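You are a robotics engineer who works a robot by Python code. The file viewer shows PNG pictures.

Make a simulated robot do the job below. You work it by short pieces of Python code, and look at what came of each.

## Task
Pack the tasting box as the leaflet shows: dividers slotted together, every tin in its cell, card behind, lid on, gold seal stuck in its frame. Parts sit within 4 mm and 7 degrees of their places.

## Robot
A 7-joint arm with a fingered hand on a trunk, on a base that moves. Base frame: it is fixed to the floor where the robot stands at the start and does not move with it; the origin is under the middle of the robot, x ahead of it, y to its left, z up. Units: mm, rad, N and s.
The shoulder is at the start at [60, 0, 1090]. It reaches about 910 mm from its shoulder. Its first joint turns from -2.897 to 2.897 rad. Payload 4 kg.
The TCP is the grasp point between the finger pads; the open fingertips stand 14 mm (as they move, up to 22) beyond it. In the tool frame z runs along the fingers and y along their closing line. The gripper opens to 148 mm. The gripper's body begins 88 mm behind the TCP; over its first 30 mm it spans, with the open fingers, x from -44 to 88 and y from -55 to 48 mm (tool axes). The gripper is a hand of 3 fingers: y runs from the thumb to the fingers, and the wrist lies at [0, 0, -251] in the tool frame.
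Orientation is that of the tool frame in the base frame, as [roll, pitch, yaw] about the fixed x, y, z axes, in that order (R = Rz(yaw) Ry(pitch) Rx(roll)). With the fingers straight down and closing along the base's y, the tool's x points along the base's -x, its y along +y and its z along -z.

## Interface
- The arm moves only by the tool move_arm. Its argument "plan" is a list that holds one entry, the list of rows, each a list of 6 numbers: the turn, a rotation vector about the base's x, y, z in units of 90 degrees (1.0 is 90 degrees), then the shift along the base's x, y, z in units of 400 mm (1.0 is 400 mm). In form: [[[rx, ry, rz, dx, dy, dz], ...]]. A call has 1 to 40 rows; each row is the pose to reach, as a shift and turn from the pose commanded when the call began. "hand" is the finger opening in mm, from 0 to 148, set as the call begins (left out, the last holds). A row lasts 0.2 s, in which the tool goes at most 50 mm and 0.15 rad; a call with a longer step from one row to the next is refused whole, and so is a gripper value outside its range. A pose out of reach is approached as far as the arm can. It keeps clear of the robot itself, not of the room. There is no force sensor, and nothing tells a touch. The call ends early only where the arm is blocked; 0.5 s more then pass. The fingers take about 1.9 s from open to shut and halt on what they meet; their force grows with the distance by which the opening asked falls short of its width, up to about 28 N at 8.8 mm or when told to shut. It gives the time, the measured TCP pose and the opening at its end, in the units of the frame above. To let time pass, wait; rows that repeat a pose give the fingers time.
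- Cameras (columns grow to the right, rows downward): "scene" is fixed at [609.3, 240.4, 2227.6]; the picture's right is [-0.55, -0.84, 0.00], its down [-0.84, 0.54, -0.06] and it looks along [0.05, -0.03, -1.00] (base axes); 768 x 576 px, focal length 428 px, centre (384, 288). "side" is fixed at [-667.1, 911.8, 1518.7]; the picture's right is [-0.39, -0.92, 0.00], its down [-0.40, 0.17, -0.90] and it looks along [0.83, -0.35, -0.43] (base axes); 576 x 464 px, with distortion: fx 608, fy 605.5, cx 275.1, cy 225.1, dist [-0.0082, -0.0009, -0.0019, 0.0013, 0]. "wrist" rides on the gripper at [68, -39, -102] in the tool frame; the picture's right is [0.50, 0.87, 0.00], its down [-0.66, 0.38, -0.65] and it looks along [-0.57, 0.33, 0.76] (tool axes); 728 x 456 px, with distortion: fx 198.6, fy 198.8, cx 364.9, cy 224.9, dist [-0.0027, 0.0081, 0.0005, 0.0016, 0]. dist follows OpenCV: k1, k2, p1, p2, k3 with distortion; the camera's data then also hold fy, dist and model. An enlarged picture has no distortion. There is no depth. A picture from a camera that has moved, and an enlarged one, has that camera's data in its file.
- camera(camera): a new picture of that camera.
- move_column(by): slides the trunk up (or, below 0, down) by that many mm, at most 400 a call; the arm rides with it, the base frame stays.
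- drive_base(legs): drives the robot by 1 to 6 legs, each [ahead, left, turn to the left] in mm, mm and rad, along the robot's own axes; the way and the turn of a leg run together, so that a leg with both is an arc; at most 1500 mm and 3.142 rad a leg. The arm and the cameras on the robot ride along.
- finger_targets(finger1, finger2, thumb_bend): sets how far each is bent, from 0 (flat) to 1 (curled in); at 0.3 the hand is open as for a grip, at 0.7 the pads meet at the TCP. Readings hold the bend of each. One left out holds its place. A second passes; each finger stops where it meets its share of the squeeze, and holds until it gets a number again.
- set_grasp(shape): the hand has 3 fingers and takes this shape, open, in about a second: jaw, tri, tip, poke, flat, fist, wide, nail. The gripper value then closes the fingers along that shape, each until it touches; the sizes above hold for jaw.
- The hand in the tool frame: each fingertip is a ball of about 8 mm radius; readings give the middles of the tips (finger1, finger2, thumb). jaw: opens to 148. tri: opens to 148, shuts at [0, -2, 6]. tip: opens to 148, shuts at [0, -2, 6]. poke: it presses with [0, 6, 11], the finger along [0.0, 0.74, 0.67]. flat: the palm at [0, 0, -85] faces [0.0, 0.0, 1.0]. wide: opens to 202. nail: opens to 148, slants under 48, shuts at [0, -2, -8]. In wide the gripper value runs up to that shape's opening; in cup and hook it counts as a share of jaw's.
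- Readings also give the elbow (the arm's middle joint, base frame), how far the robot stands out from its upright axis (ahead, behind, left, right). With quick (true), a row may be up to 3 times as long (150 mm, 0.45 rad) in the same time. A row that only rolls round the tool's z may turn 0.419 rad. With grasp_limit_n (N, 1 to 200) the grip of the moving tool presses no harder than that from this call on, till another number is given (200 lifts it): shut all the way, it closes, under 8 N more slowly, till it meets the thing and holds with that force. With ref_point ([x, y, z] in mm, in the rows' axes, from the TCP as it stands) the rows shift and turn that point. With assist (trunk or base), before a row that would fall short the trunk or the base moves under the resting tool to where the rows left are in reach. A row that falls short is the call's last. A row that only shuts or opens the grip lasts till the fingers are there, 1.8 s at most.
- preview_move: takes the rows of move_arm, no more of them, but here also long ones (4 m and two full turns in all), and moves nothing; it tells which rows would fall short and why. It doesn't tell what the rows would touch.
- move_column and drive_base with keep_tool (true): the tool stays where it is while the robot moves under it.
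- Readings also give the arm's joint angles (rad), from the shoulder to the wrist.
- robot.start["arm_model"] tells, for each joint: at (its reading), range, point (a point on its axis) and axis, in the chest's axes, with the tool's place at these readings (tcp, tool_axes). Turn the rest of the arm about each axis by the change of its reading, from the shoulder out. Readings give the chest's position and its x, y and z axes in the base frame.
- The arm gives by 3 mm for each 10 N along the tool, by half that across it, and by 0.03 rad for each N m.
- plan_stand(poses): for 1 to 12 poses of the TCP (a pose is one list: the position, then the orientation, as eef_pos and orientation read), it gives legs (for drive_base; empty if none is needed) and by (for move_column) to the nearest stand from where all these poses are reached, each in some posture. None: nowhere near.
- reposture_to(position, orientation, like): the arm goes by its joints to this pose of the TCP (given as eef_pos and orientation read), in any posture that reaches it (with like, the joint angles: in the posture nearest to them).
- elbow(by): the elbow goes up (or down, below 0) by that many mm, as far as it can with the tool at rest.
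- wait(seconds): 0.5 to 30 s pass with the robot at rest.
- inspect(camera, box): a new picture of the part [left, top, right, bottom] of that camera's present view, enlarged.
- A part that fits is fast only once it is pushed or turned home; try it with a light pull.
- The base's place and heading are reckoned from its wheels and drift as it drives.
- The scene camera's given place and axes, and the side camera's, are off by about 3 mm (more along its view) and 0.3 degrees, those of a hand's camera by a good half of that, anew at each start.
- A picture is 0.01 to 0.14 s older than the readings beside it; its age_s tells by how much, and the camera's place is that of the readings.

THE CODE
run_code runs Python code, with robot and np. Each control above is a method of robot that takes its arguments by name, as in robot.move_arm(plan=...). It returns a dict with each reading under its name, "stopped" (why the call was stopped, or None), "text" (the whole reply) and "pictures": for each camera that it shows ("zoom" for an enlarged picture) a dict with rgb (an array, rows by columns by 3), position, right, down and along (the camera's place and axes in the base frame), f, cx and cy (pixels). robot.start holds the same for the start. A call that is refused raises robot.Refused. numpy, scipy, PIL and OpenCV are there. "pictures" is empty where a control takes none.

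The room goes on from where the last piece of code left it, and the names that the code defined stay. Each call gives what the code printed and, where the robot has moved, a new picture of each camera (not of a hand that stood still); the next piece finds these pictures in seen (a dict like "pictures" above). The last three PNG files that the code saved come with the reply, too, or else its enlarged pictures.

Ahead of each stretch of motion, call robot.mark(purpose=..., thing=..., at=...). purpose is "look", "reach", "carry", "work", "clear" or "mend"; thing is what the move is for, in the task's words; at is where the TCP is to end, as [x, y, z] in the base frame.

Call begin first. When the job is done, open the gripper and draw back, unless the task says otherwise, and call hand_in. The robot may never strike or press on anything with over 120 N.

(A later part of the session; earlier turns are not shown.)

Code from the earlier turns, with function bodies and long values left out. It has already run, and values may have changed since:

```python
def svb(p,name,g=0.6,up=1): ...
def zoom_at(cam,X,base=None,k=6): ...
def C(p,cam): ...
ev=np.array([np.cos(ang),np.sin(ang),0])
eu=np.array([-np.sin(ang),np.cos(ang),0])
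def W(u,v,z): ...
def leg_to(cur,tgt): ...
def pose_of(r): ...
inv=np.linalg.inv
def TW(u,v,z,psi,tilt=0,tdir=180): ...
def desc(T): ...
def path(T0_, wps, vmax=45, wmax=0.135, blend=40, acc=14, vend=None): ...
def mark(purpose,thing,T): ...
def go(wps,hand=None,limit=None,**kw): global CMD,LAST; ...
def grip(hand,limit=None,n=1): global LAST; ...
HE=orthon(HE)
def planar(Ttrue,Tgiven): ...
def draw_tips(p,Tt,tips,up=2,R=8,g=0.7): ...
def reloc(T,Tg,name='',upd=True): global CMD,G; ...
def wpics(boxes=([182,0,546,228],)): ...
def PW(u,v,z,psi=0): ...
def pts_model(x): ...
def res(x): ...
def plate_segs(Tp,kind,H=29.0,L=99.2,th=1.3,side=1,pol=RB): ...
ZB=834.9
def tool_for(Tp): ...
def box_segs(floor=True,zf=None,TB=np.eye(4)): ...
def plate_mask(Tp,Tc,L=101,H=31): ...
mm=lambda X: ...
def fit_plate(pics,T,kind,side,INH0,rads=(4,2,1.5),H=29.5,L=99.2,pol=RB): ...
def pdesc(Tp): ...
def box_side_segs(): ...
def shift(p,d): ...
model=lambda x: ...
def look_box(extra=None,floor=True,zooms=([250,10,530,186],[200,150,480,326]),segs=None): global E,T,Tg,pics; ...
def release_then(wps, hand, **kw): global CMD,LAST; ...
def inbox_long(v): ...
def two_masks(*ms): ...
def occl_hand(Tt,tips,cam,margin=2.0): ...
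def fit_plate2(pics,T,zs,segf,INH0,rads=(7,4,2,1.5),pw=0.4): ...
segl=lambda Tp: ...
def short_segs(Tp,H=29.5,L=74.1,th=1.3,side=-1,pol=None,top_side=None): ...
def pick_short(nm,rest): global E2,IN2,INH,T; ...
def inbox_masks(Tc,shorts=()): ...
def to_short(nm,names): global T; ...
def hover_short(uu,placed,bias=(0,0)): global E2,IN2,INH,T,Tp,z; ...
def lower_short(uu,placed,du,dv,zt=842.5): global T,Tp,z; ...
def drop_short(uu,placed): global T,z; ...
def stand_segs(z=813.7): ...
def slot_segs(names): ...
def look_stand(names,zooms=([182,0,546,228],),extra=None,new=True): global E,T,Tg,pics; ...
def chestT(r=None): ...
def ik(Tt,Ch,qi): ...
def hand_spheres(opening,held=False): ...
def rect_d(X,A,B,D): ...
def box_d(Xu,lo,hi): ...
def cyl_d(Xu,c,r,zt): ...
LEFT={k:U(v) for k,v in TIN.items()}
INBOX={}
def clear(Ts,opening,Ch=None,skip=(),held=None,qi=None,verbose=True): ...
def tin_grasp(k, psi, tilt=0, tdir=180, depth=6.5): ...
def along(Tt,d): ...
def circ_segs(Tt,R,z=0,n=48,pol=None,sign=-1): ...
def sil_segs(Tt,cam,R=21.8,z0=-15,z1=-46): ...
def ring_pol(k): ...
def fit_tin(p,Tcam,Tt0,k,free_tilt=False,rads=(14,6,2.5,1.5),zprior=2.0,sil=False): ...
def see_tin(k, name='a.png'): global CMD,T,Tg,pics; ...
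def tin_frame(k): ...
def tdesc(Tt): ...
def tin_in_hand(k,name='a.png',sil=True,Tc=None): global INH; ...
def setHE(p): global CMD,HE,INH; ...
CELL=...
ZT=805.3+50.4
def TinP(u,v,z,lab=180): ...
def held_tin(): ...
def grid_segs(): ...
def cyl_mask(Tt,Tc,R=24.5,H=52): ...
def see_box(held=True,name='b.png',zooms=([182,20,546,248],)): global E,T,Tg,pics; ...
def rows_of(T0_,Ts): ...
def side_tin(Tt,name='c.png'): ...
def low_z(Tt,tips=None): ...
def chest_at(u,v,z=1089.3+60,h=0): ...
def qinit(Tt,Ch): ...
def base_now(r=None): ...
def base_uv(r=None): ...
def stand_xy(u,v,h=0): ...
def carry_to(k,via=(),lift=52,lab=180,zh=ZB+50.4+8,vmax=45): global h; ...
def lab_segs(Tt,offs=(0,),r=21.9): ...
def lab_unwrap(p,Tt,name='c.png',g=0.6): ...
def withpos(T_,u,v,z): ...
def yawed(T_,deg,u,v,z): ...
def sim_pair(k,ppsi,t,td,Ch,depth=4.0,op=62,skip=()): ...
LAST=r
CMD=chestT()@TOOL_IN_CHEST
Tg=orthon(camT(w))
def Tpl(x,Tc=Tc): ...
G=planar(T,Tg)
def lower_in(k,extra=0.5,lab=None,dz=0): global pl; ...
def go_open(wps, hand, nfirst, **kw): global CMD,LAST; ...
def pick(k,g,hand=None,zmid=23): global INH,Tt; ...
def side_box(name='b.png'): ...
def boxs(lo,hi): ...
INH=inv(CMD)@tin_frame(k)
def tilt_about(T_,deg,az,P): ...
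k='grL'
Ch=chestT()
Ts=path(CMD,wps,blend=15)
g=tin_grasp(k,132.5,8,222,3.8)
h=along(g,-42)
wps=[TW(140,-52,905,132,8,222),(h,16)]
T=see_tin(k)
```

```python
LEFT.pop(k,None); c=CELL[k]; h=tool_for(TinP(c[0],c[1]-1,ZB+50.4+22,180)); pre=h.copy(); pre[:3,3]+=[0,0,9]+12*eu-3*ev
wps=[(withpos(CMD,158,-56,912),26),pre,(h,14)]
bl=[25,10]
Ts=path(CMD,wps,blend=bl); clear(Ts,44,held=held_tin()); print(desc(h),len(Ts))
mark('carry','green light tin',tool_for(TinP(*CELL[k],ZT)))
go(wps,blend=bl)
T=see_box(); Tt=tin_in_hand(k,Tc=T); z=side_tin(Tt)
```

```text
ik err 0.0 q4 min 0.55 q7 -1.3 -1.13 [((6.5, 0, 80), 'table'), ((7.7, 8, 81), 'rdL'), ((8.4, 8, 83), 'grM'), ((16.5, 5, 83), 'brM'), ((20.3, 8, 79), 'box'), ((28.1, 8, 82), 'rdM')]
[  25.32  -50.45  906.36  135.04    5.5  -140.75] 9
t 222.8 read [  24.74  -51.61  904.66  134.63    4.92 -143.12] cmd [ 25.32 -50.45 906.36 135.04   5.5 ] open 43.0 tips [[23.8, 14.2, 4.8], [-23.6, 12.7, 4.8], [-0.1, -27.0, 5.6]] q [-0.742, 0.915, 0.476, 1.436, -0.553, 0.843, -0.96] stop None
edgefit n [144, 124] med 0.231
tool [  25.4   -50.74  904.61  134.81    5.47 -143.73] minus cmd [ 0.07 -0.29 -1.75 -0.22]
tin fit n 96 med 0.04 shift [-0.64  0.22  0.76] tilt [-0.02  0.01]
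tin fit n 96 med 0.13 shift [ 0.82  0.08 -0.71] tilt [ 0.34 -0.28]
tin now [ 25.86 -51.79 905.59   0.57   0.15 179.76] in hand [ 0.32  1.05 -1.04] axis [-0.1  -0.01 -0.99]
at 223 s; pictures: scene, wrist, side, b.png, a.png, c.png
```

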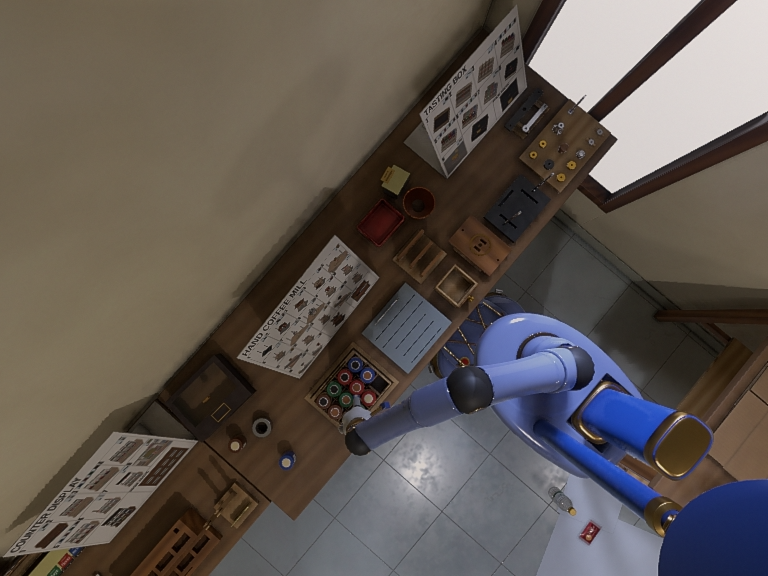

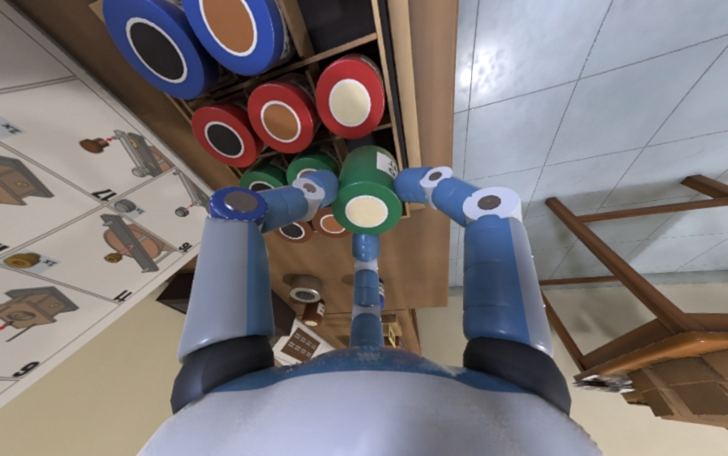

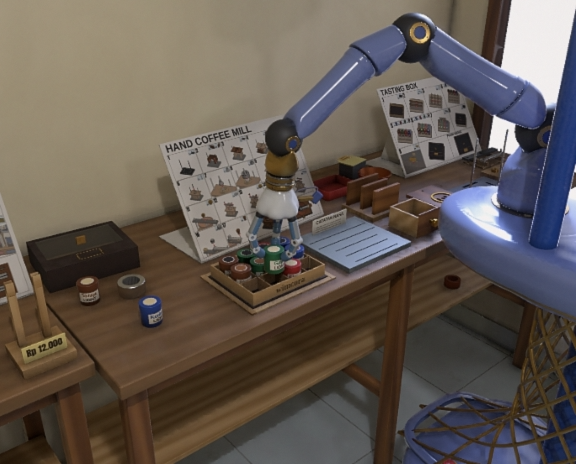

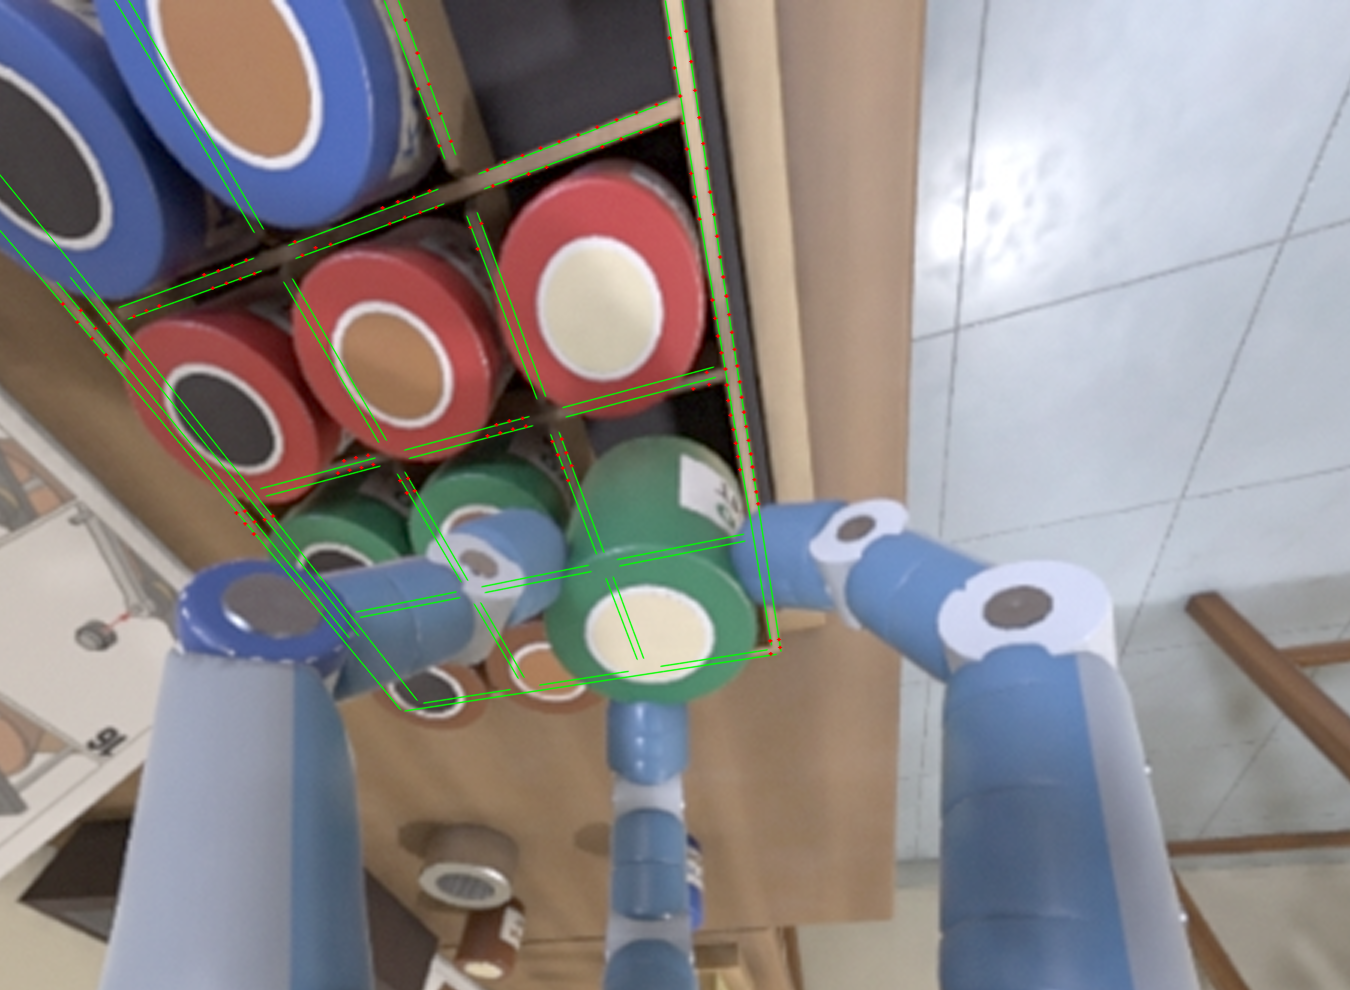

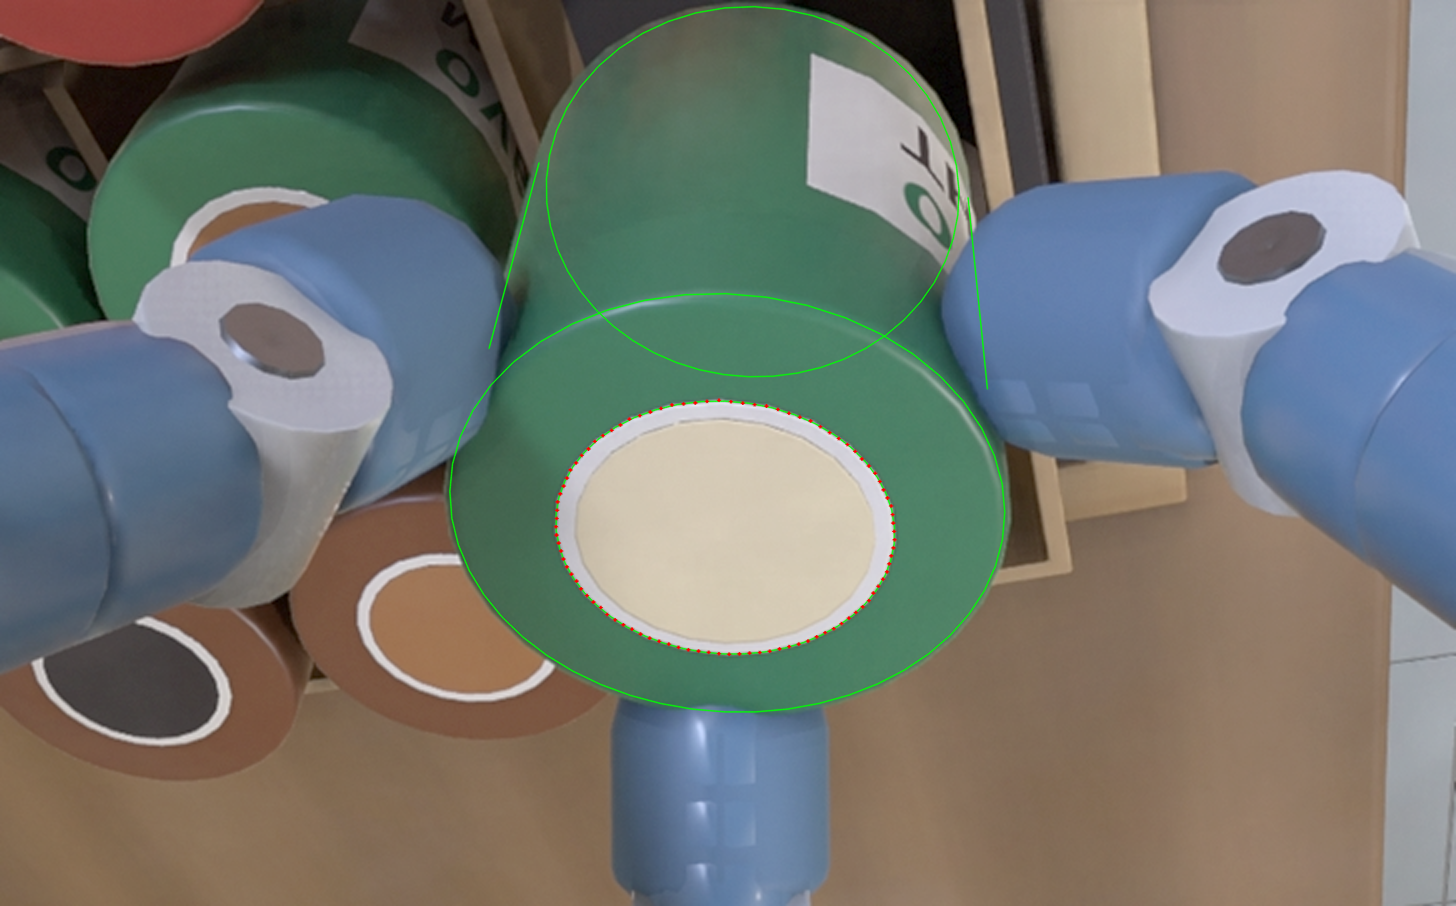

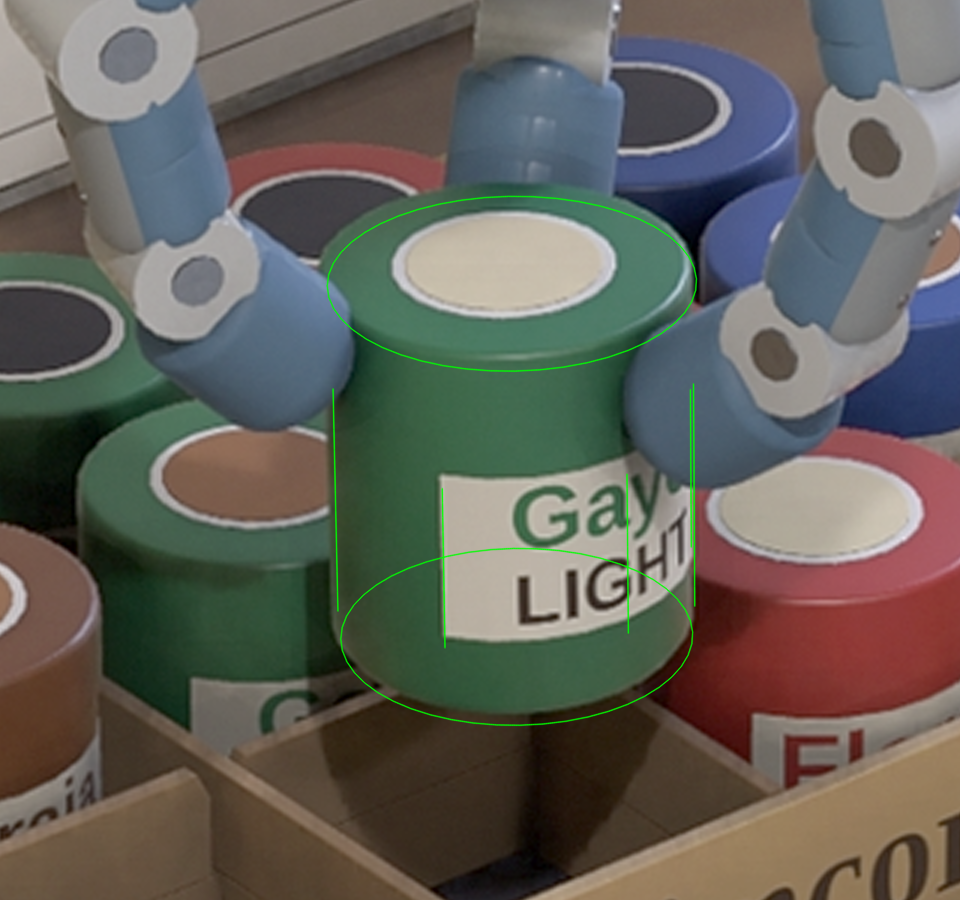

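```python
reloc(T,Tg,'over cell grL')
c0=CELL[k]; CELL[k]=(c0[0],c0[1]-0.7); lower_in(k,extra=0.8); CELL[k]=c0
T=see_box(); Tt=tin_in_hand(k,Tc=T); print(low_z(T@inv(HE)))
z=side_tin(Tt)
```

```text
vision [  25.4   -50.74  904.61  134.81    5.47 -143.73] | minus cmd [ 0.07 -0.29 -1.75 -0.22]
lift 0.8
t 224.2 read [  26.54  -50.65  854.62  134.59    5.28 -138.26] cmd [ 25.15 -50.45 855.51 134.79   5.93] open 43.0 tips [[23.8, 14.2, 4.8], [-23.6, 12.7, 4.8], [-0.1, -27.0, 5.6]] q [-0.761, 0.998, 0.438, 1.436, -0.59, 0.747, -0.934] stop None
edgefit n [126, 95] med 0.252
tool [  25.78  -49.65  856.18  134.76    6.05 -137.61] minus cmd [ 0.64  0.8   0.67 -0.03]
tin fit n 96 med 0.07 shift [-0.96 -0.11  0.87] tilt [-0.04  0.02]
tin fit n 96 med 0.13 shift [ 0.93  0.12 -0.83] tilt [-0.01 -0.02]
tin now [ 26.21 -50.69 857.22  -0.29   0.11 179.75] in hand [ 0.33  1.03 -1.08] axis [-0.1  -0.01 -0.99]
[848.84 853.84 850.74]
at 224 s; pictures: scene, wrist, side, b.png, a.png, c.png
```

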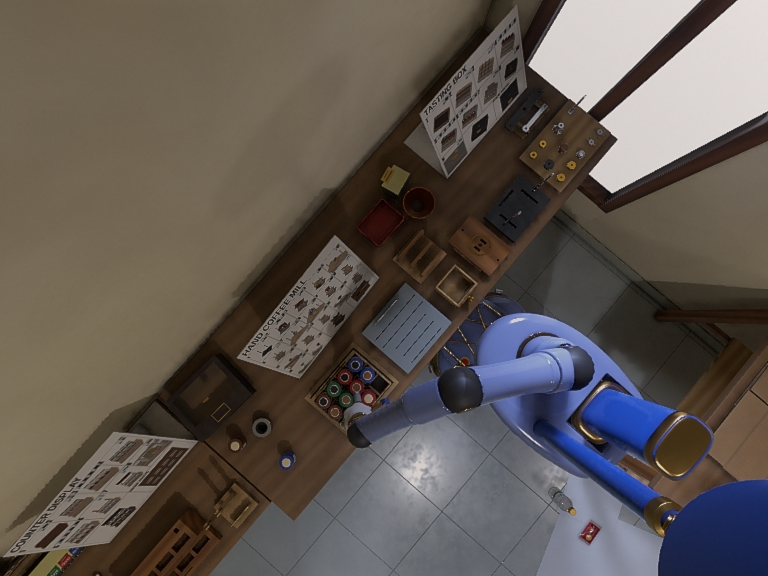

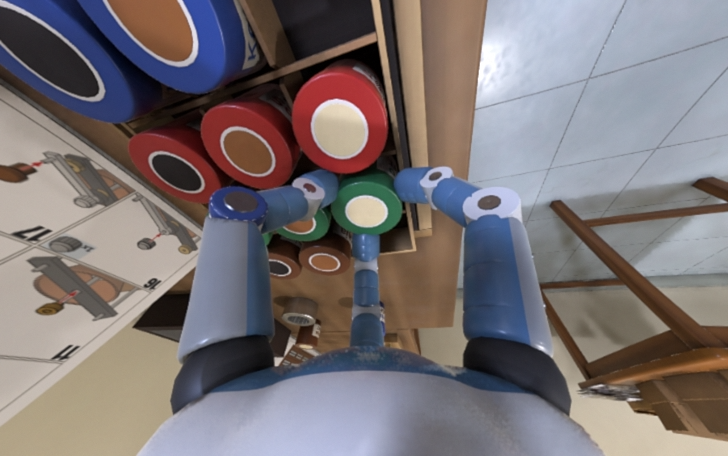

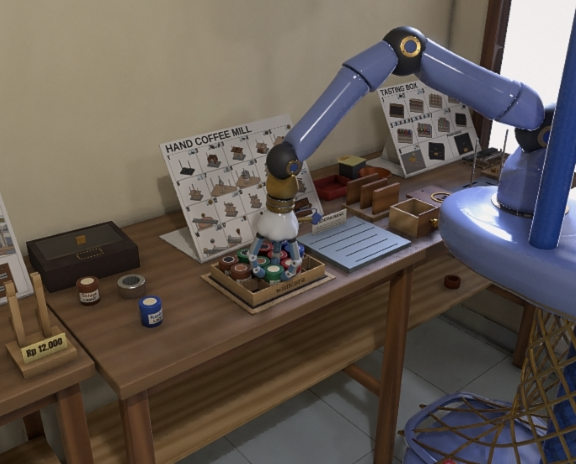

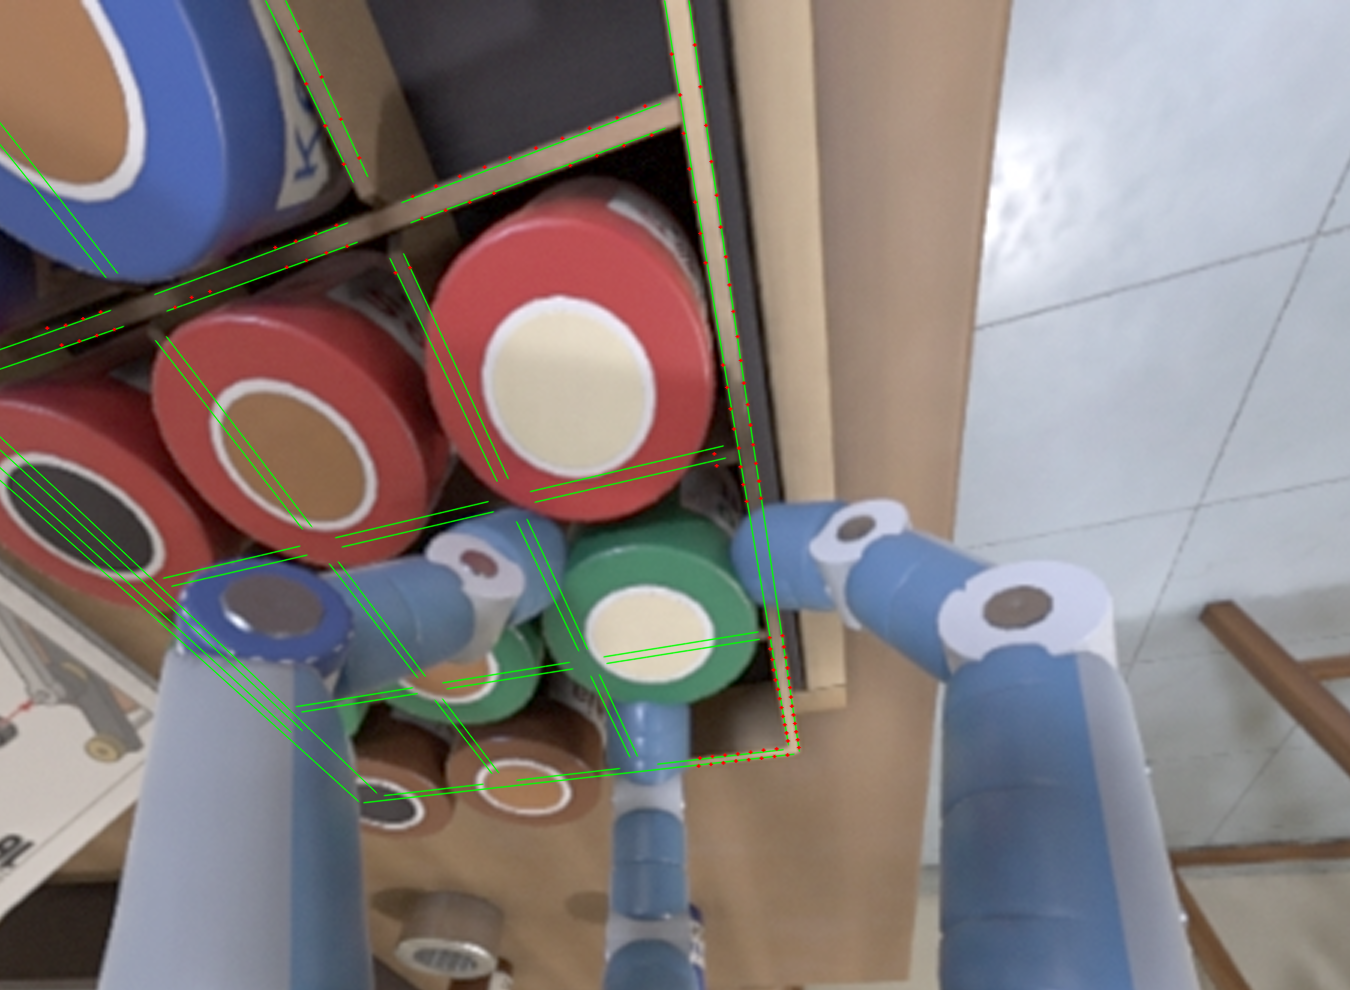

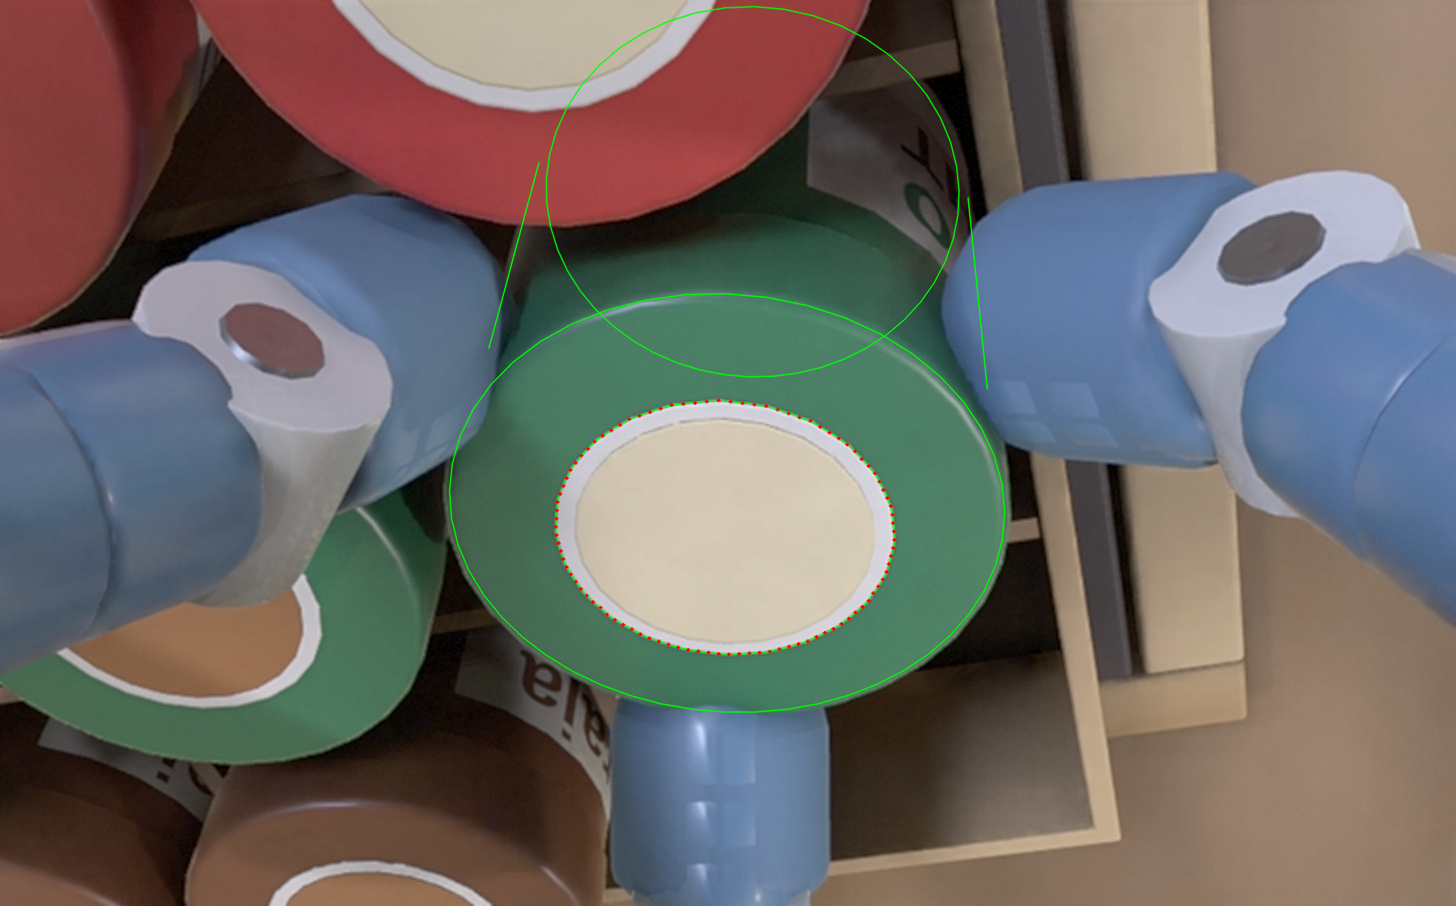

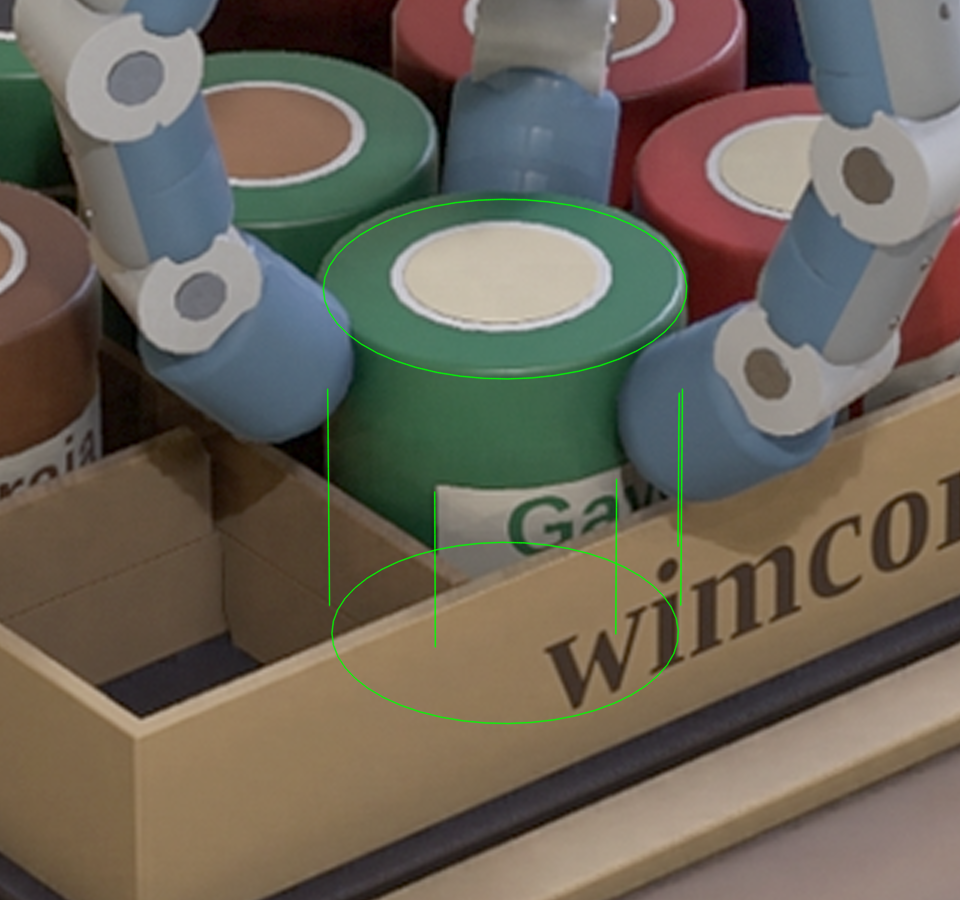

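```python
INBOX[k]=CELL[k]; reloc(T,Tg,'placed grL')
up=CMD.copy(); up[2,3]+=34
mark('clear','green light tin',up); grip(51)
tr=TW(45,0,925,125,0,0)
go([(up,18),tr],blend=12)
side_box()
ChA2=chest_at(0,-388)
sv_in=dict(INBOX); sv_left=dict(LEFT)
sim_pair('brL',135,0,0,ChA2); LEFT.pop('brL'); INBOX['brL']=CELL['brL']; sim_pair('blL',-135,0,0,ChA2)
INBOX.clear(); INBOX.update(sv_in); LEFT.clear(); LEFT.update(sv_left)
print(base_uv())
```

```text
vision [  25.78  -49.65  856.18  134.76    6.05 -137.61] | minus cmd [ 0.64  0.8   0.67 -0.03]
t 225.7 read [  25.38  -49.93  854.57  134.59    5.28 -138.26] cmd [ 25.78 -49.65 856.18 134.76   6.05] open 51.5 tips [[27.5, 17.5, 5.9], [-28.2, 16.0, 6.0], [-0.3, -32.3, 5.5]] q [-0.761, 0.998, 0.438, 1.436, -0.59, 0.747, -0.934] stop None
t 227.3 read [ 44.78   1.7  922.77 124.92   0.65  21.65] cmd [ 45.  -0. 925. 125.   0.] open 52.1 tips [[29.2, 16.3, 6.1], [-28.9, 16.5, 6.5], [-0.3, -32.3, 5.5]] q [-0.747, 1.075, 0.483, 1.014, -0.454, 1.154, -1.002] stop None
brL place psi 135 lean 0 0 | grasp: ik err 0.0 q4 min 0.98 q7 -1.37 -1.37 [((14.7, 2, 44), 'burr'), ((25.0, 2, 24), 'lid')]
      place lift 0.5 ik err 0.0 q4 min 2.46 q7 -2.1 -2.1 [((2.1, 0, 43), 'brM'), ((2.2, 0, 43), 'grL'), ((3.4, 0, 41), 'grM')]
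blL place psi -135 lean 0 0 | grasp: ik err 0.0 q4 min 1.86 q7 2.7 2.7 []
      place lift 0.5 ik err 0.0 q4 min 2.46 q7 2.07 2.07 [((2.1, 0, 43), 'blM'), ((2.3, 0, 43), 'rdL'), ((3.5, 0, 41), 'rdM')]
[-453.72 -409.51   -0.81]
at 227 s; pictures: scene, wrist, side, b.png
```

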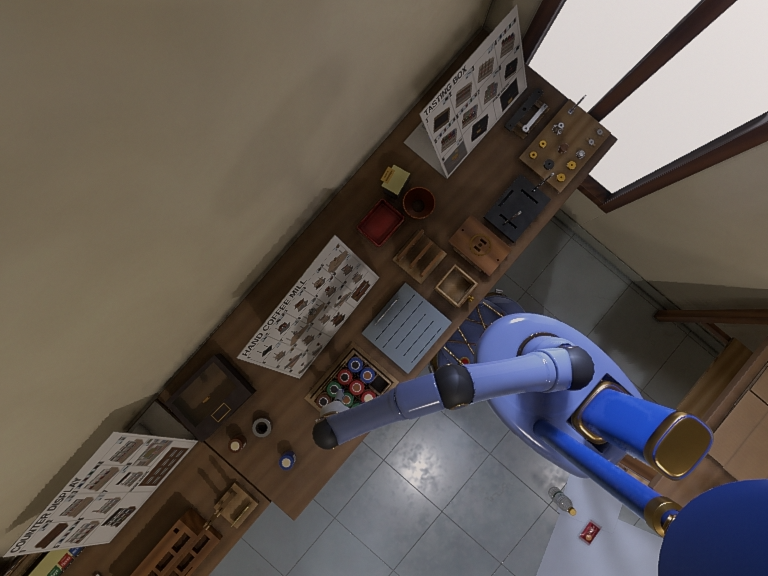

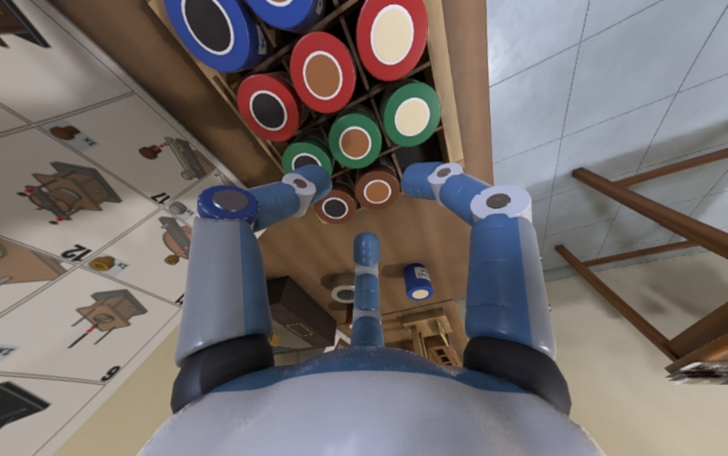

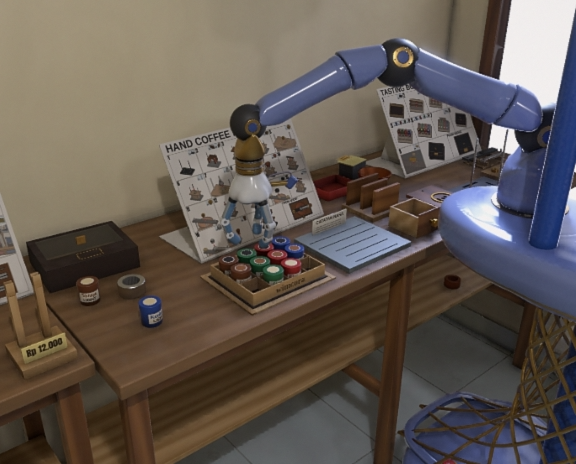

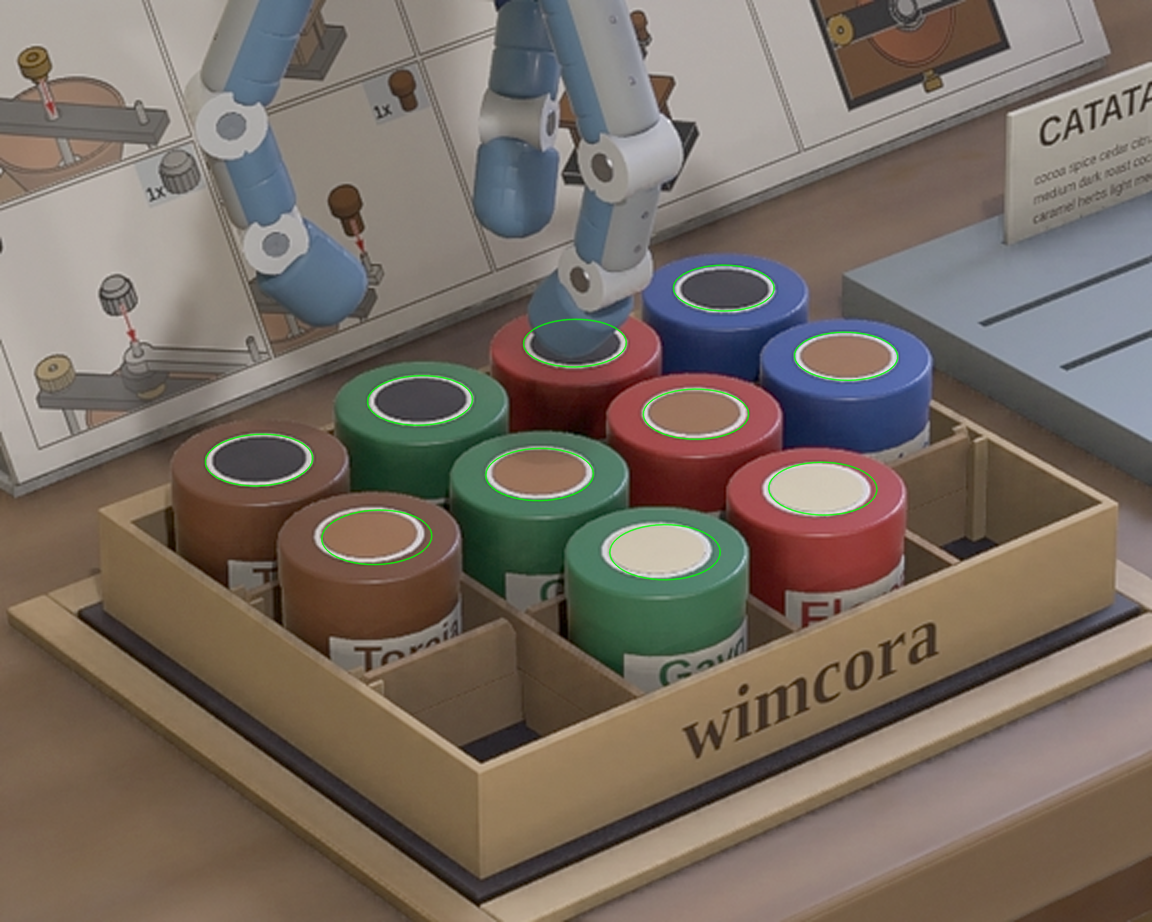

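```python
SIDE_CARD=C(zoom_at('side',W(-271,85,835),k=6),'side'); SIDE_LID=C(zoom_at('side',W(304,331,845),k=4),'side'); SIDE_BOX=C(zoom_at('side',W(0,10,830),k=4),'side')
svb(SIDE_CARD,'a.png',0.7,2); svb(SIDE_LID,'b.png',0.6,2)
k='brL'; g=tin_grasp(k,114.5,0,0,4.0)
mark('reach','brown light tin',along(g,-40))
b0=base_now(); hd=base_uv()[2]
legs=[leg_to(b0,stand_xy(0,-397,hd))]; print(legs)
CB=CMD.copy()
r=robot.drive_base(legs=legs,keep_tool=True); LAST=r; print(r['stopped'],r['time'],r['joint angles'],r['stands out']); print(base_uv(),desc(G@pose_of(LAST)))
STAND=4
T=see_box(held=False,name='c.png')
```

```text
[[6.0826768635049575, 453.8545996609731, 0.0]]
None 236.7 [0.302, 0.435, 0.513, 2.272, -0.424, 0.539, -1.653] [456.0, 339.0, 336.0, 315.0]
[  -8.28 -396.9    -0.81] [ 33.81   0.57 925.67 124.8    0.87  25.  ]
edgefit n [163, 159] med 0.223
tool [ 43.68  -1.55 926.64 125.28   0.31  32.58] minus cmd [-1.32 -1.55  1.64  0.28]
at 237 s; pictures: scene, wrist, side, a.png, b.png, c.png
```

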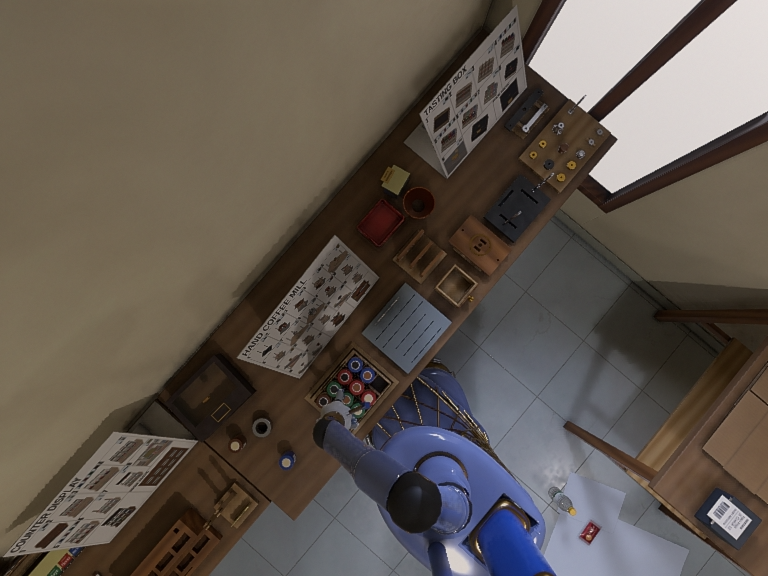

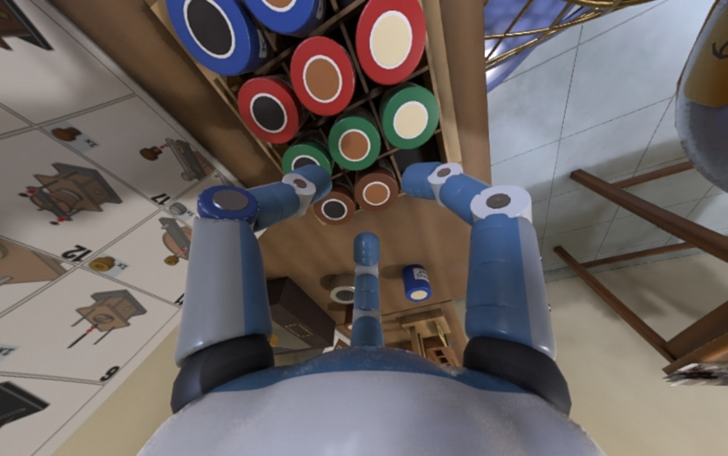

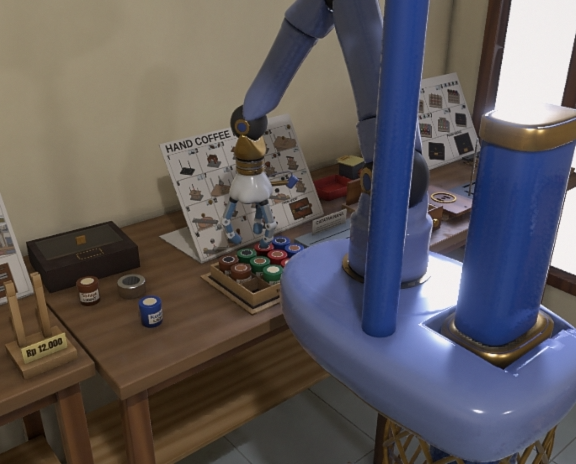

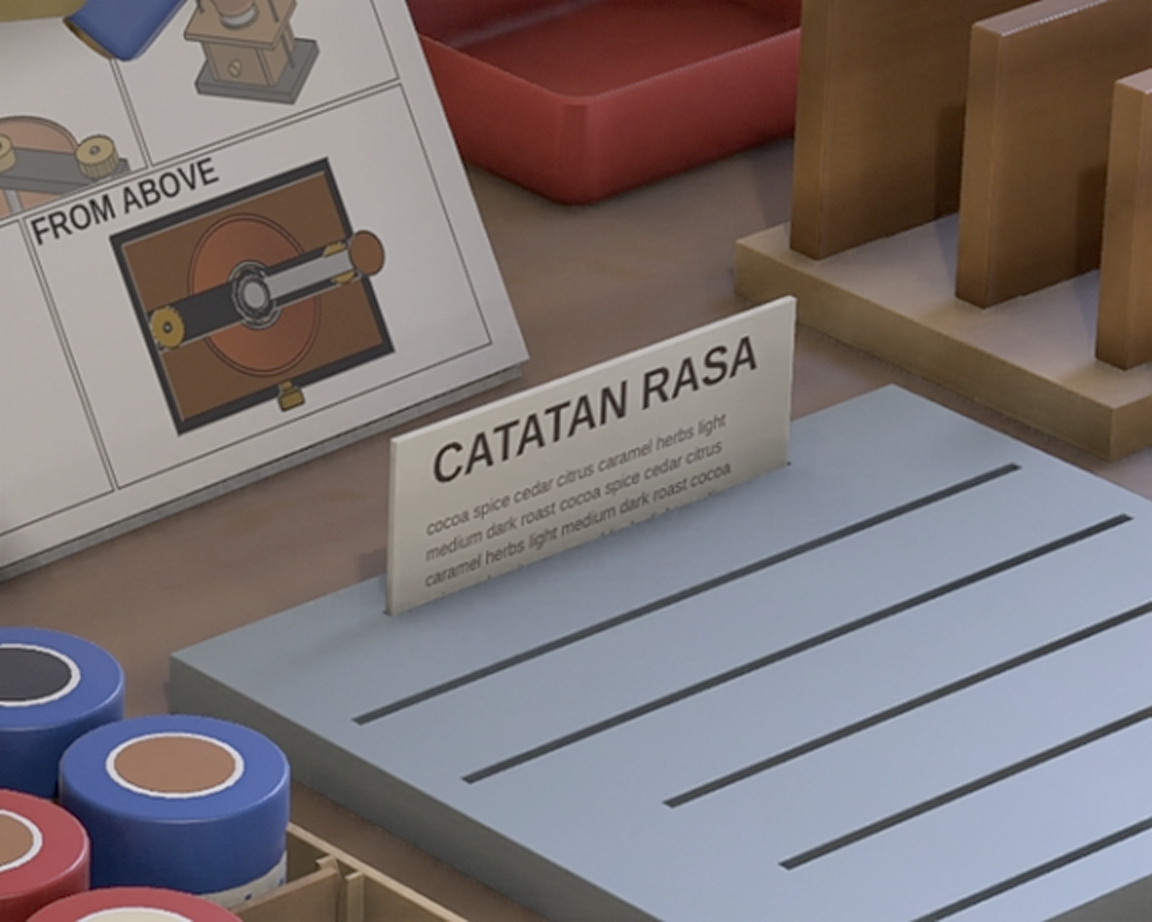

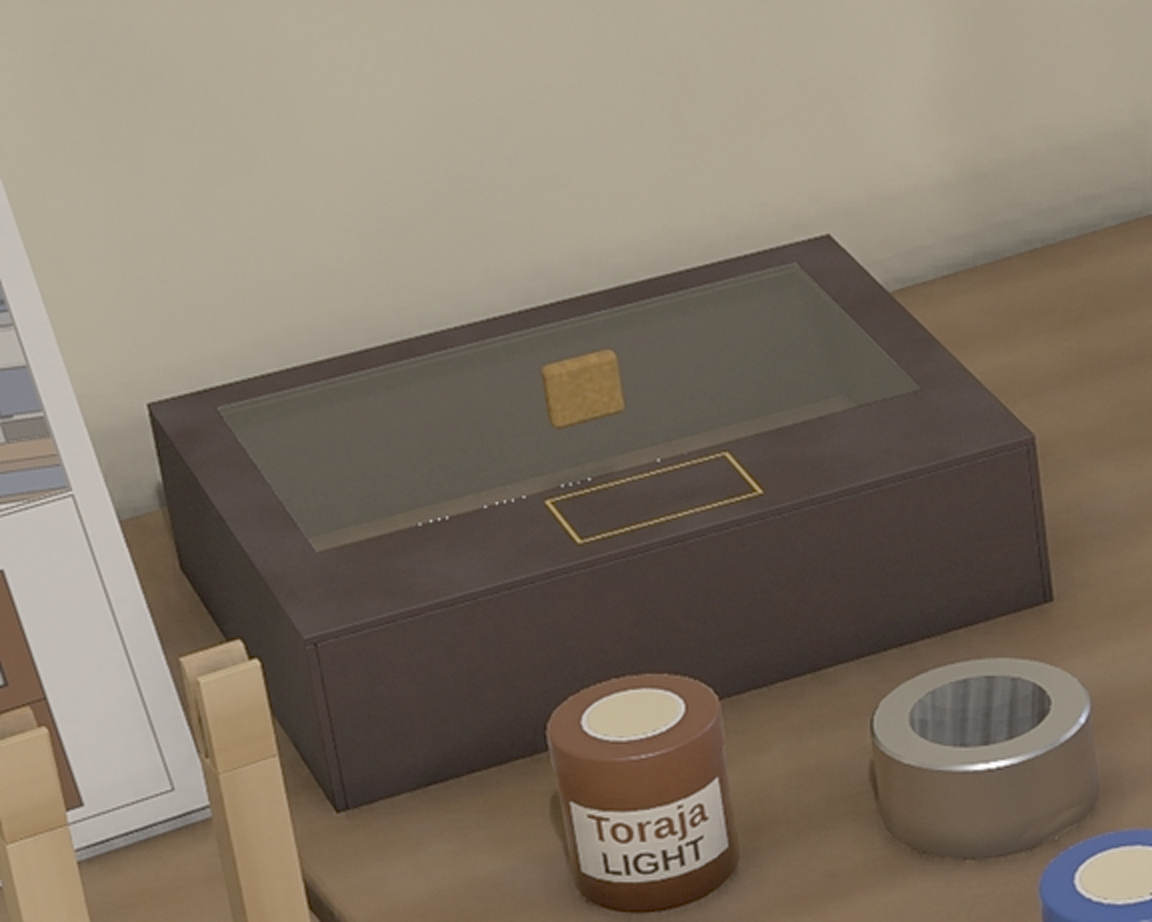

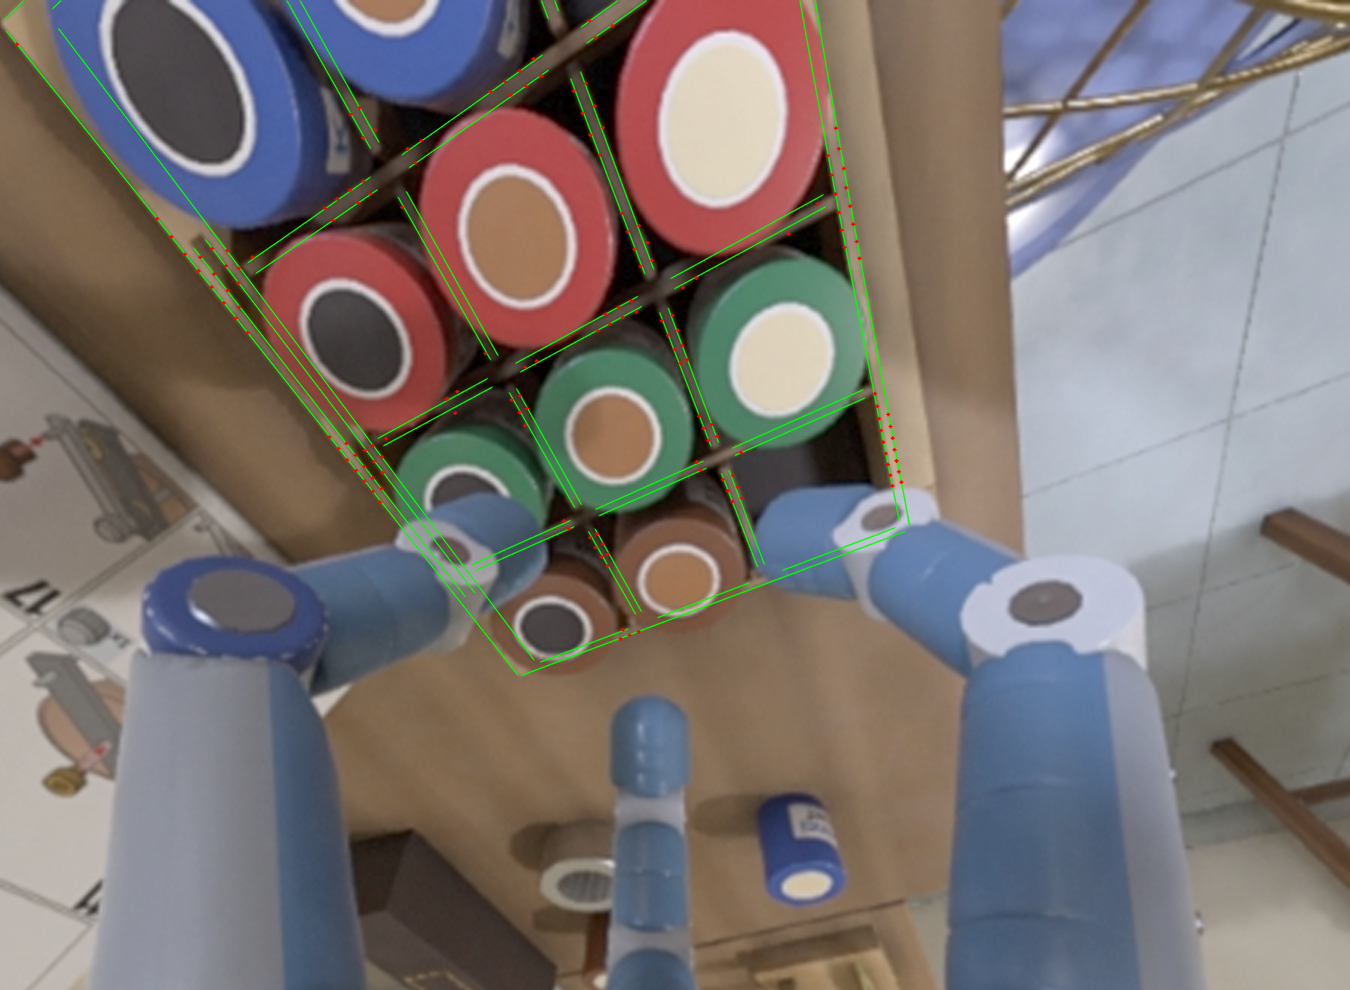

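```python
G=planar(T,Tg); reloc(T,Tg,'A2'); print(base_uv())
h=along(g,-40); wps=[TW(335,155,908,115),(h,16)]
Ts=path(CMD,wps,blend=18); clear(Ts+[g],61,skip=(k,))
mark('reach','brown light tin',g)
go(wps,blend=18,hand=61)
T=see_tin(k); reloc(T,Tg,'hover brL')
```

```text
vision [ 43.68  -1.55 926.64 125.28   0.31  32.58] | minus cmd [-1.32 -1.55  1.64  0.28]
[  -2.53 -399.8    -0.34]
ik err 0.0 q4 min 0.88 q7 -1.94 -1.38 [((14.8, 12, 44), 'burr'), ((25.2, 12, 24), 'lid')]
t 239.5 read [359.18 169.7  889.98 114.61   0.52  20.85] cmd [360.56 170.3  891.9  114.5    0.  ] open 61.5 tips [[33.3, 19.1, 6.4], [-32.6, 19.0, 6.2], [-0.7, -38.4, 6.1]] q [-0.456, 1.182, 0.422, 0.887, -0.426, 1.154, -1.201] stop None
tin fit n 96 med 0.07 shift [-1.28 -1.77  1.53] tilt [ 0.02 -0.01]
tin fit n 96 med 0.12 shift [ 1.03  0.45 -1.75] tilt [ 0.37 -0.03]
tin offset [-0.26 -1.31 -0.22]
vision [360.82 171.61 892.12 114.5    0.    39.52] | minus cmd [ 0.26  1.31  0.22 -0.  ]
at 240 s; pictures: scene, wrist, side, a.png
```

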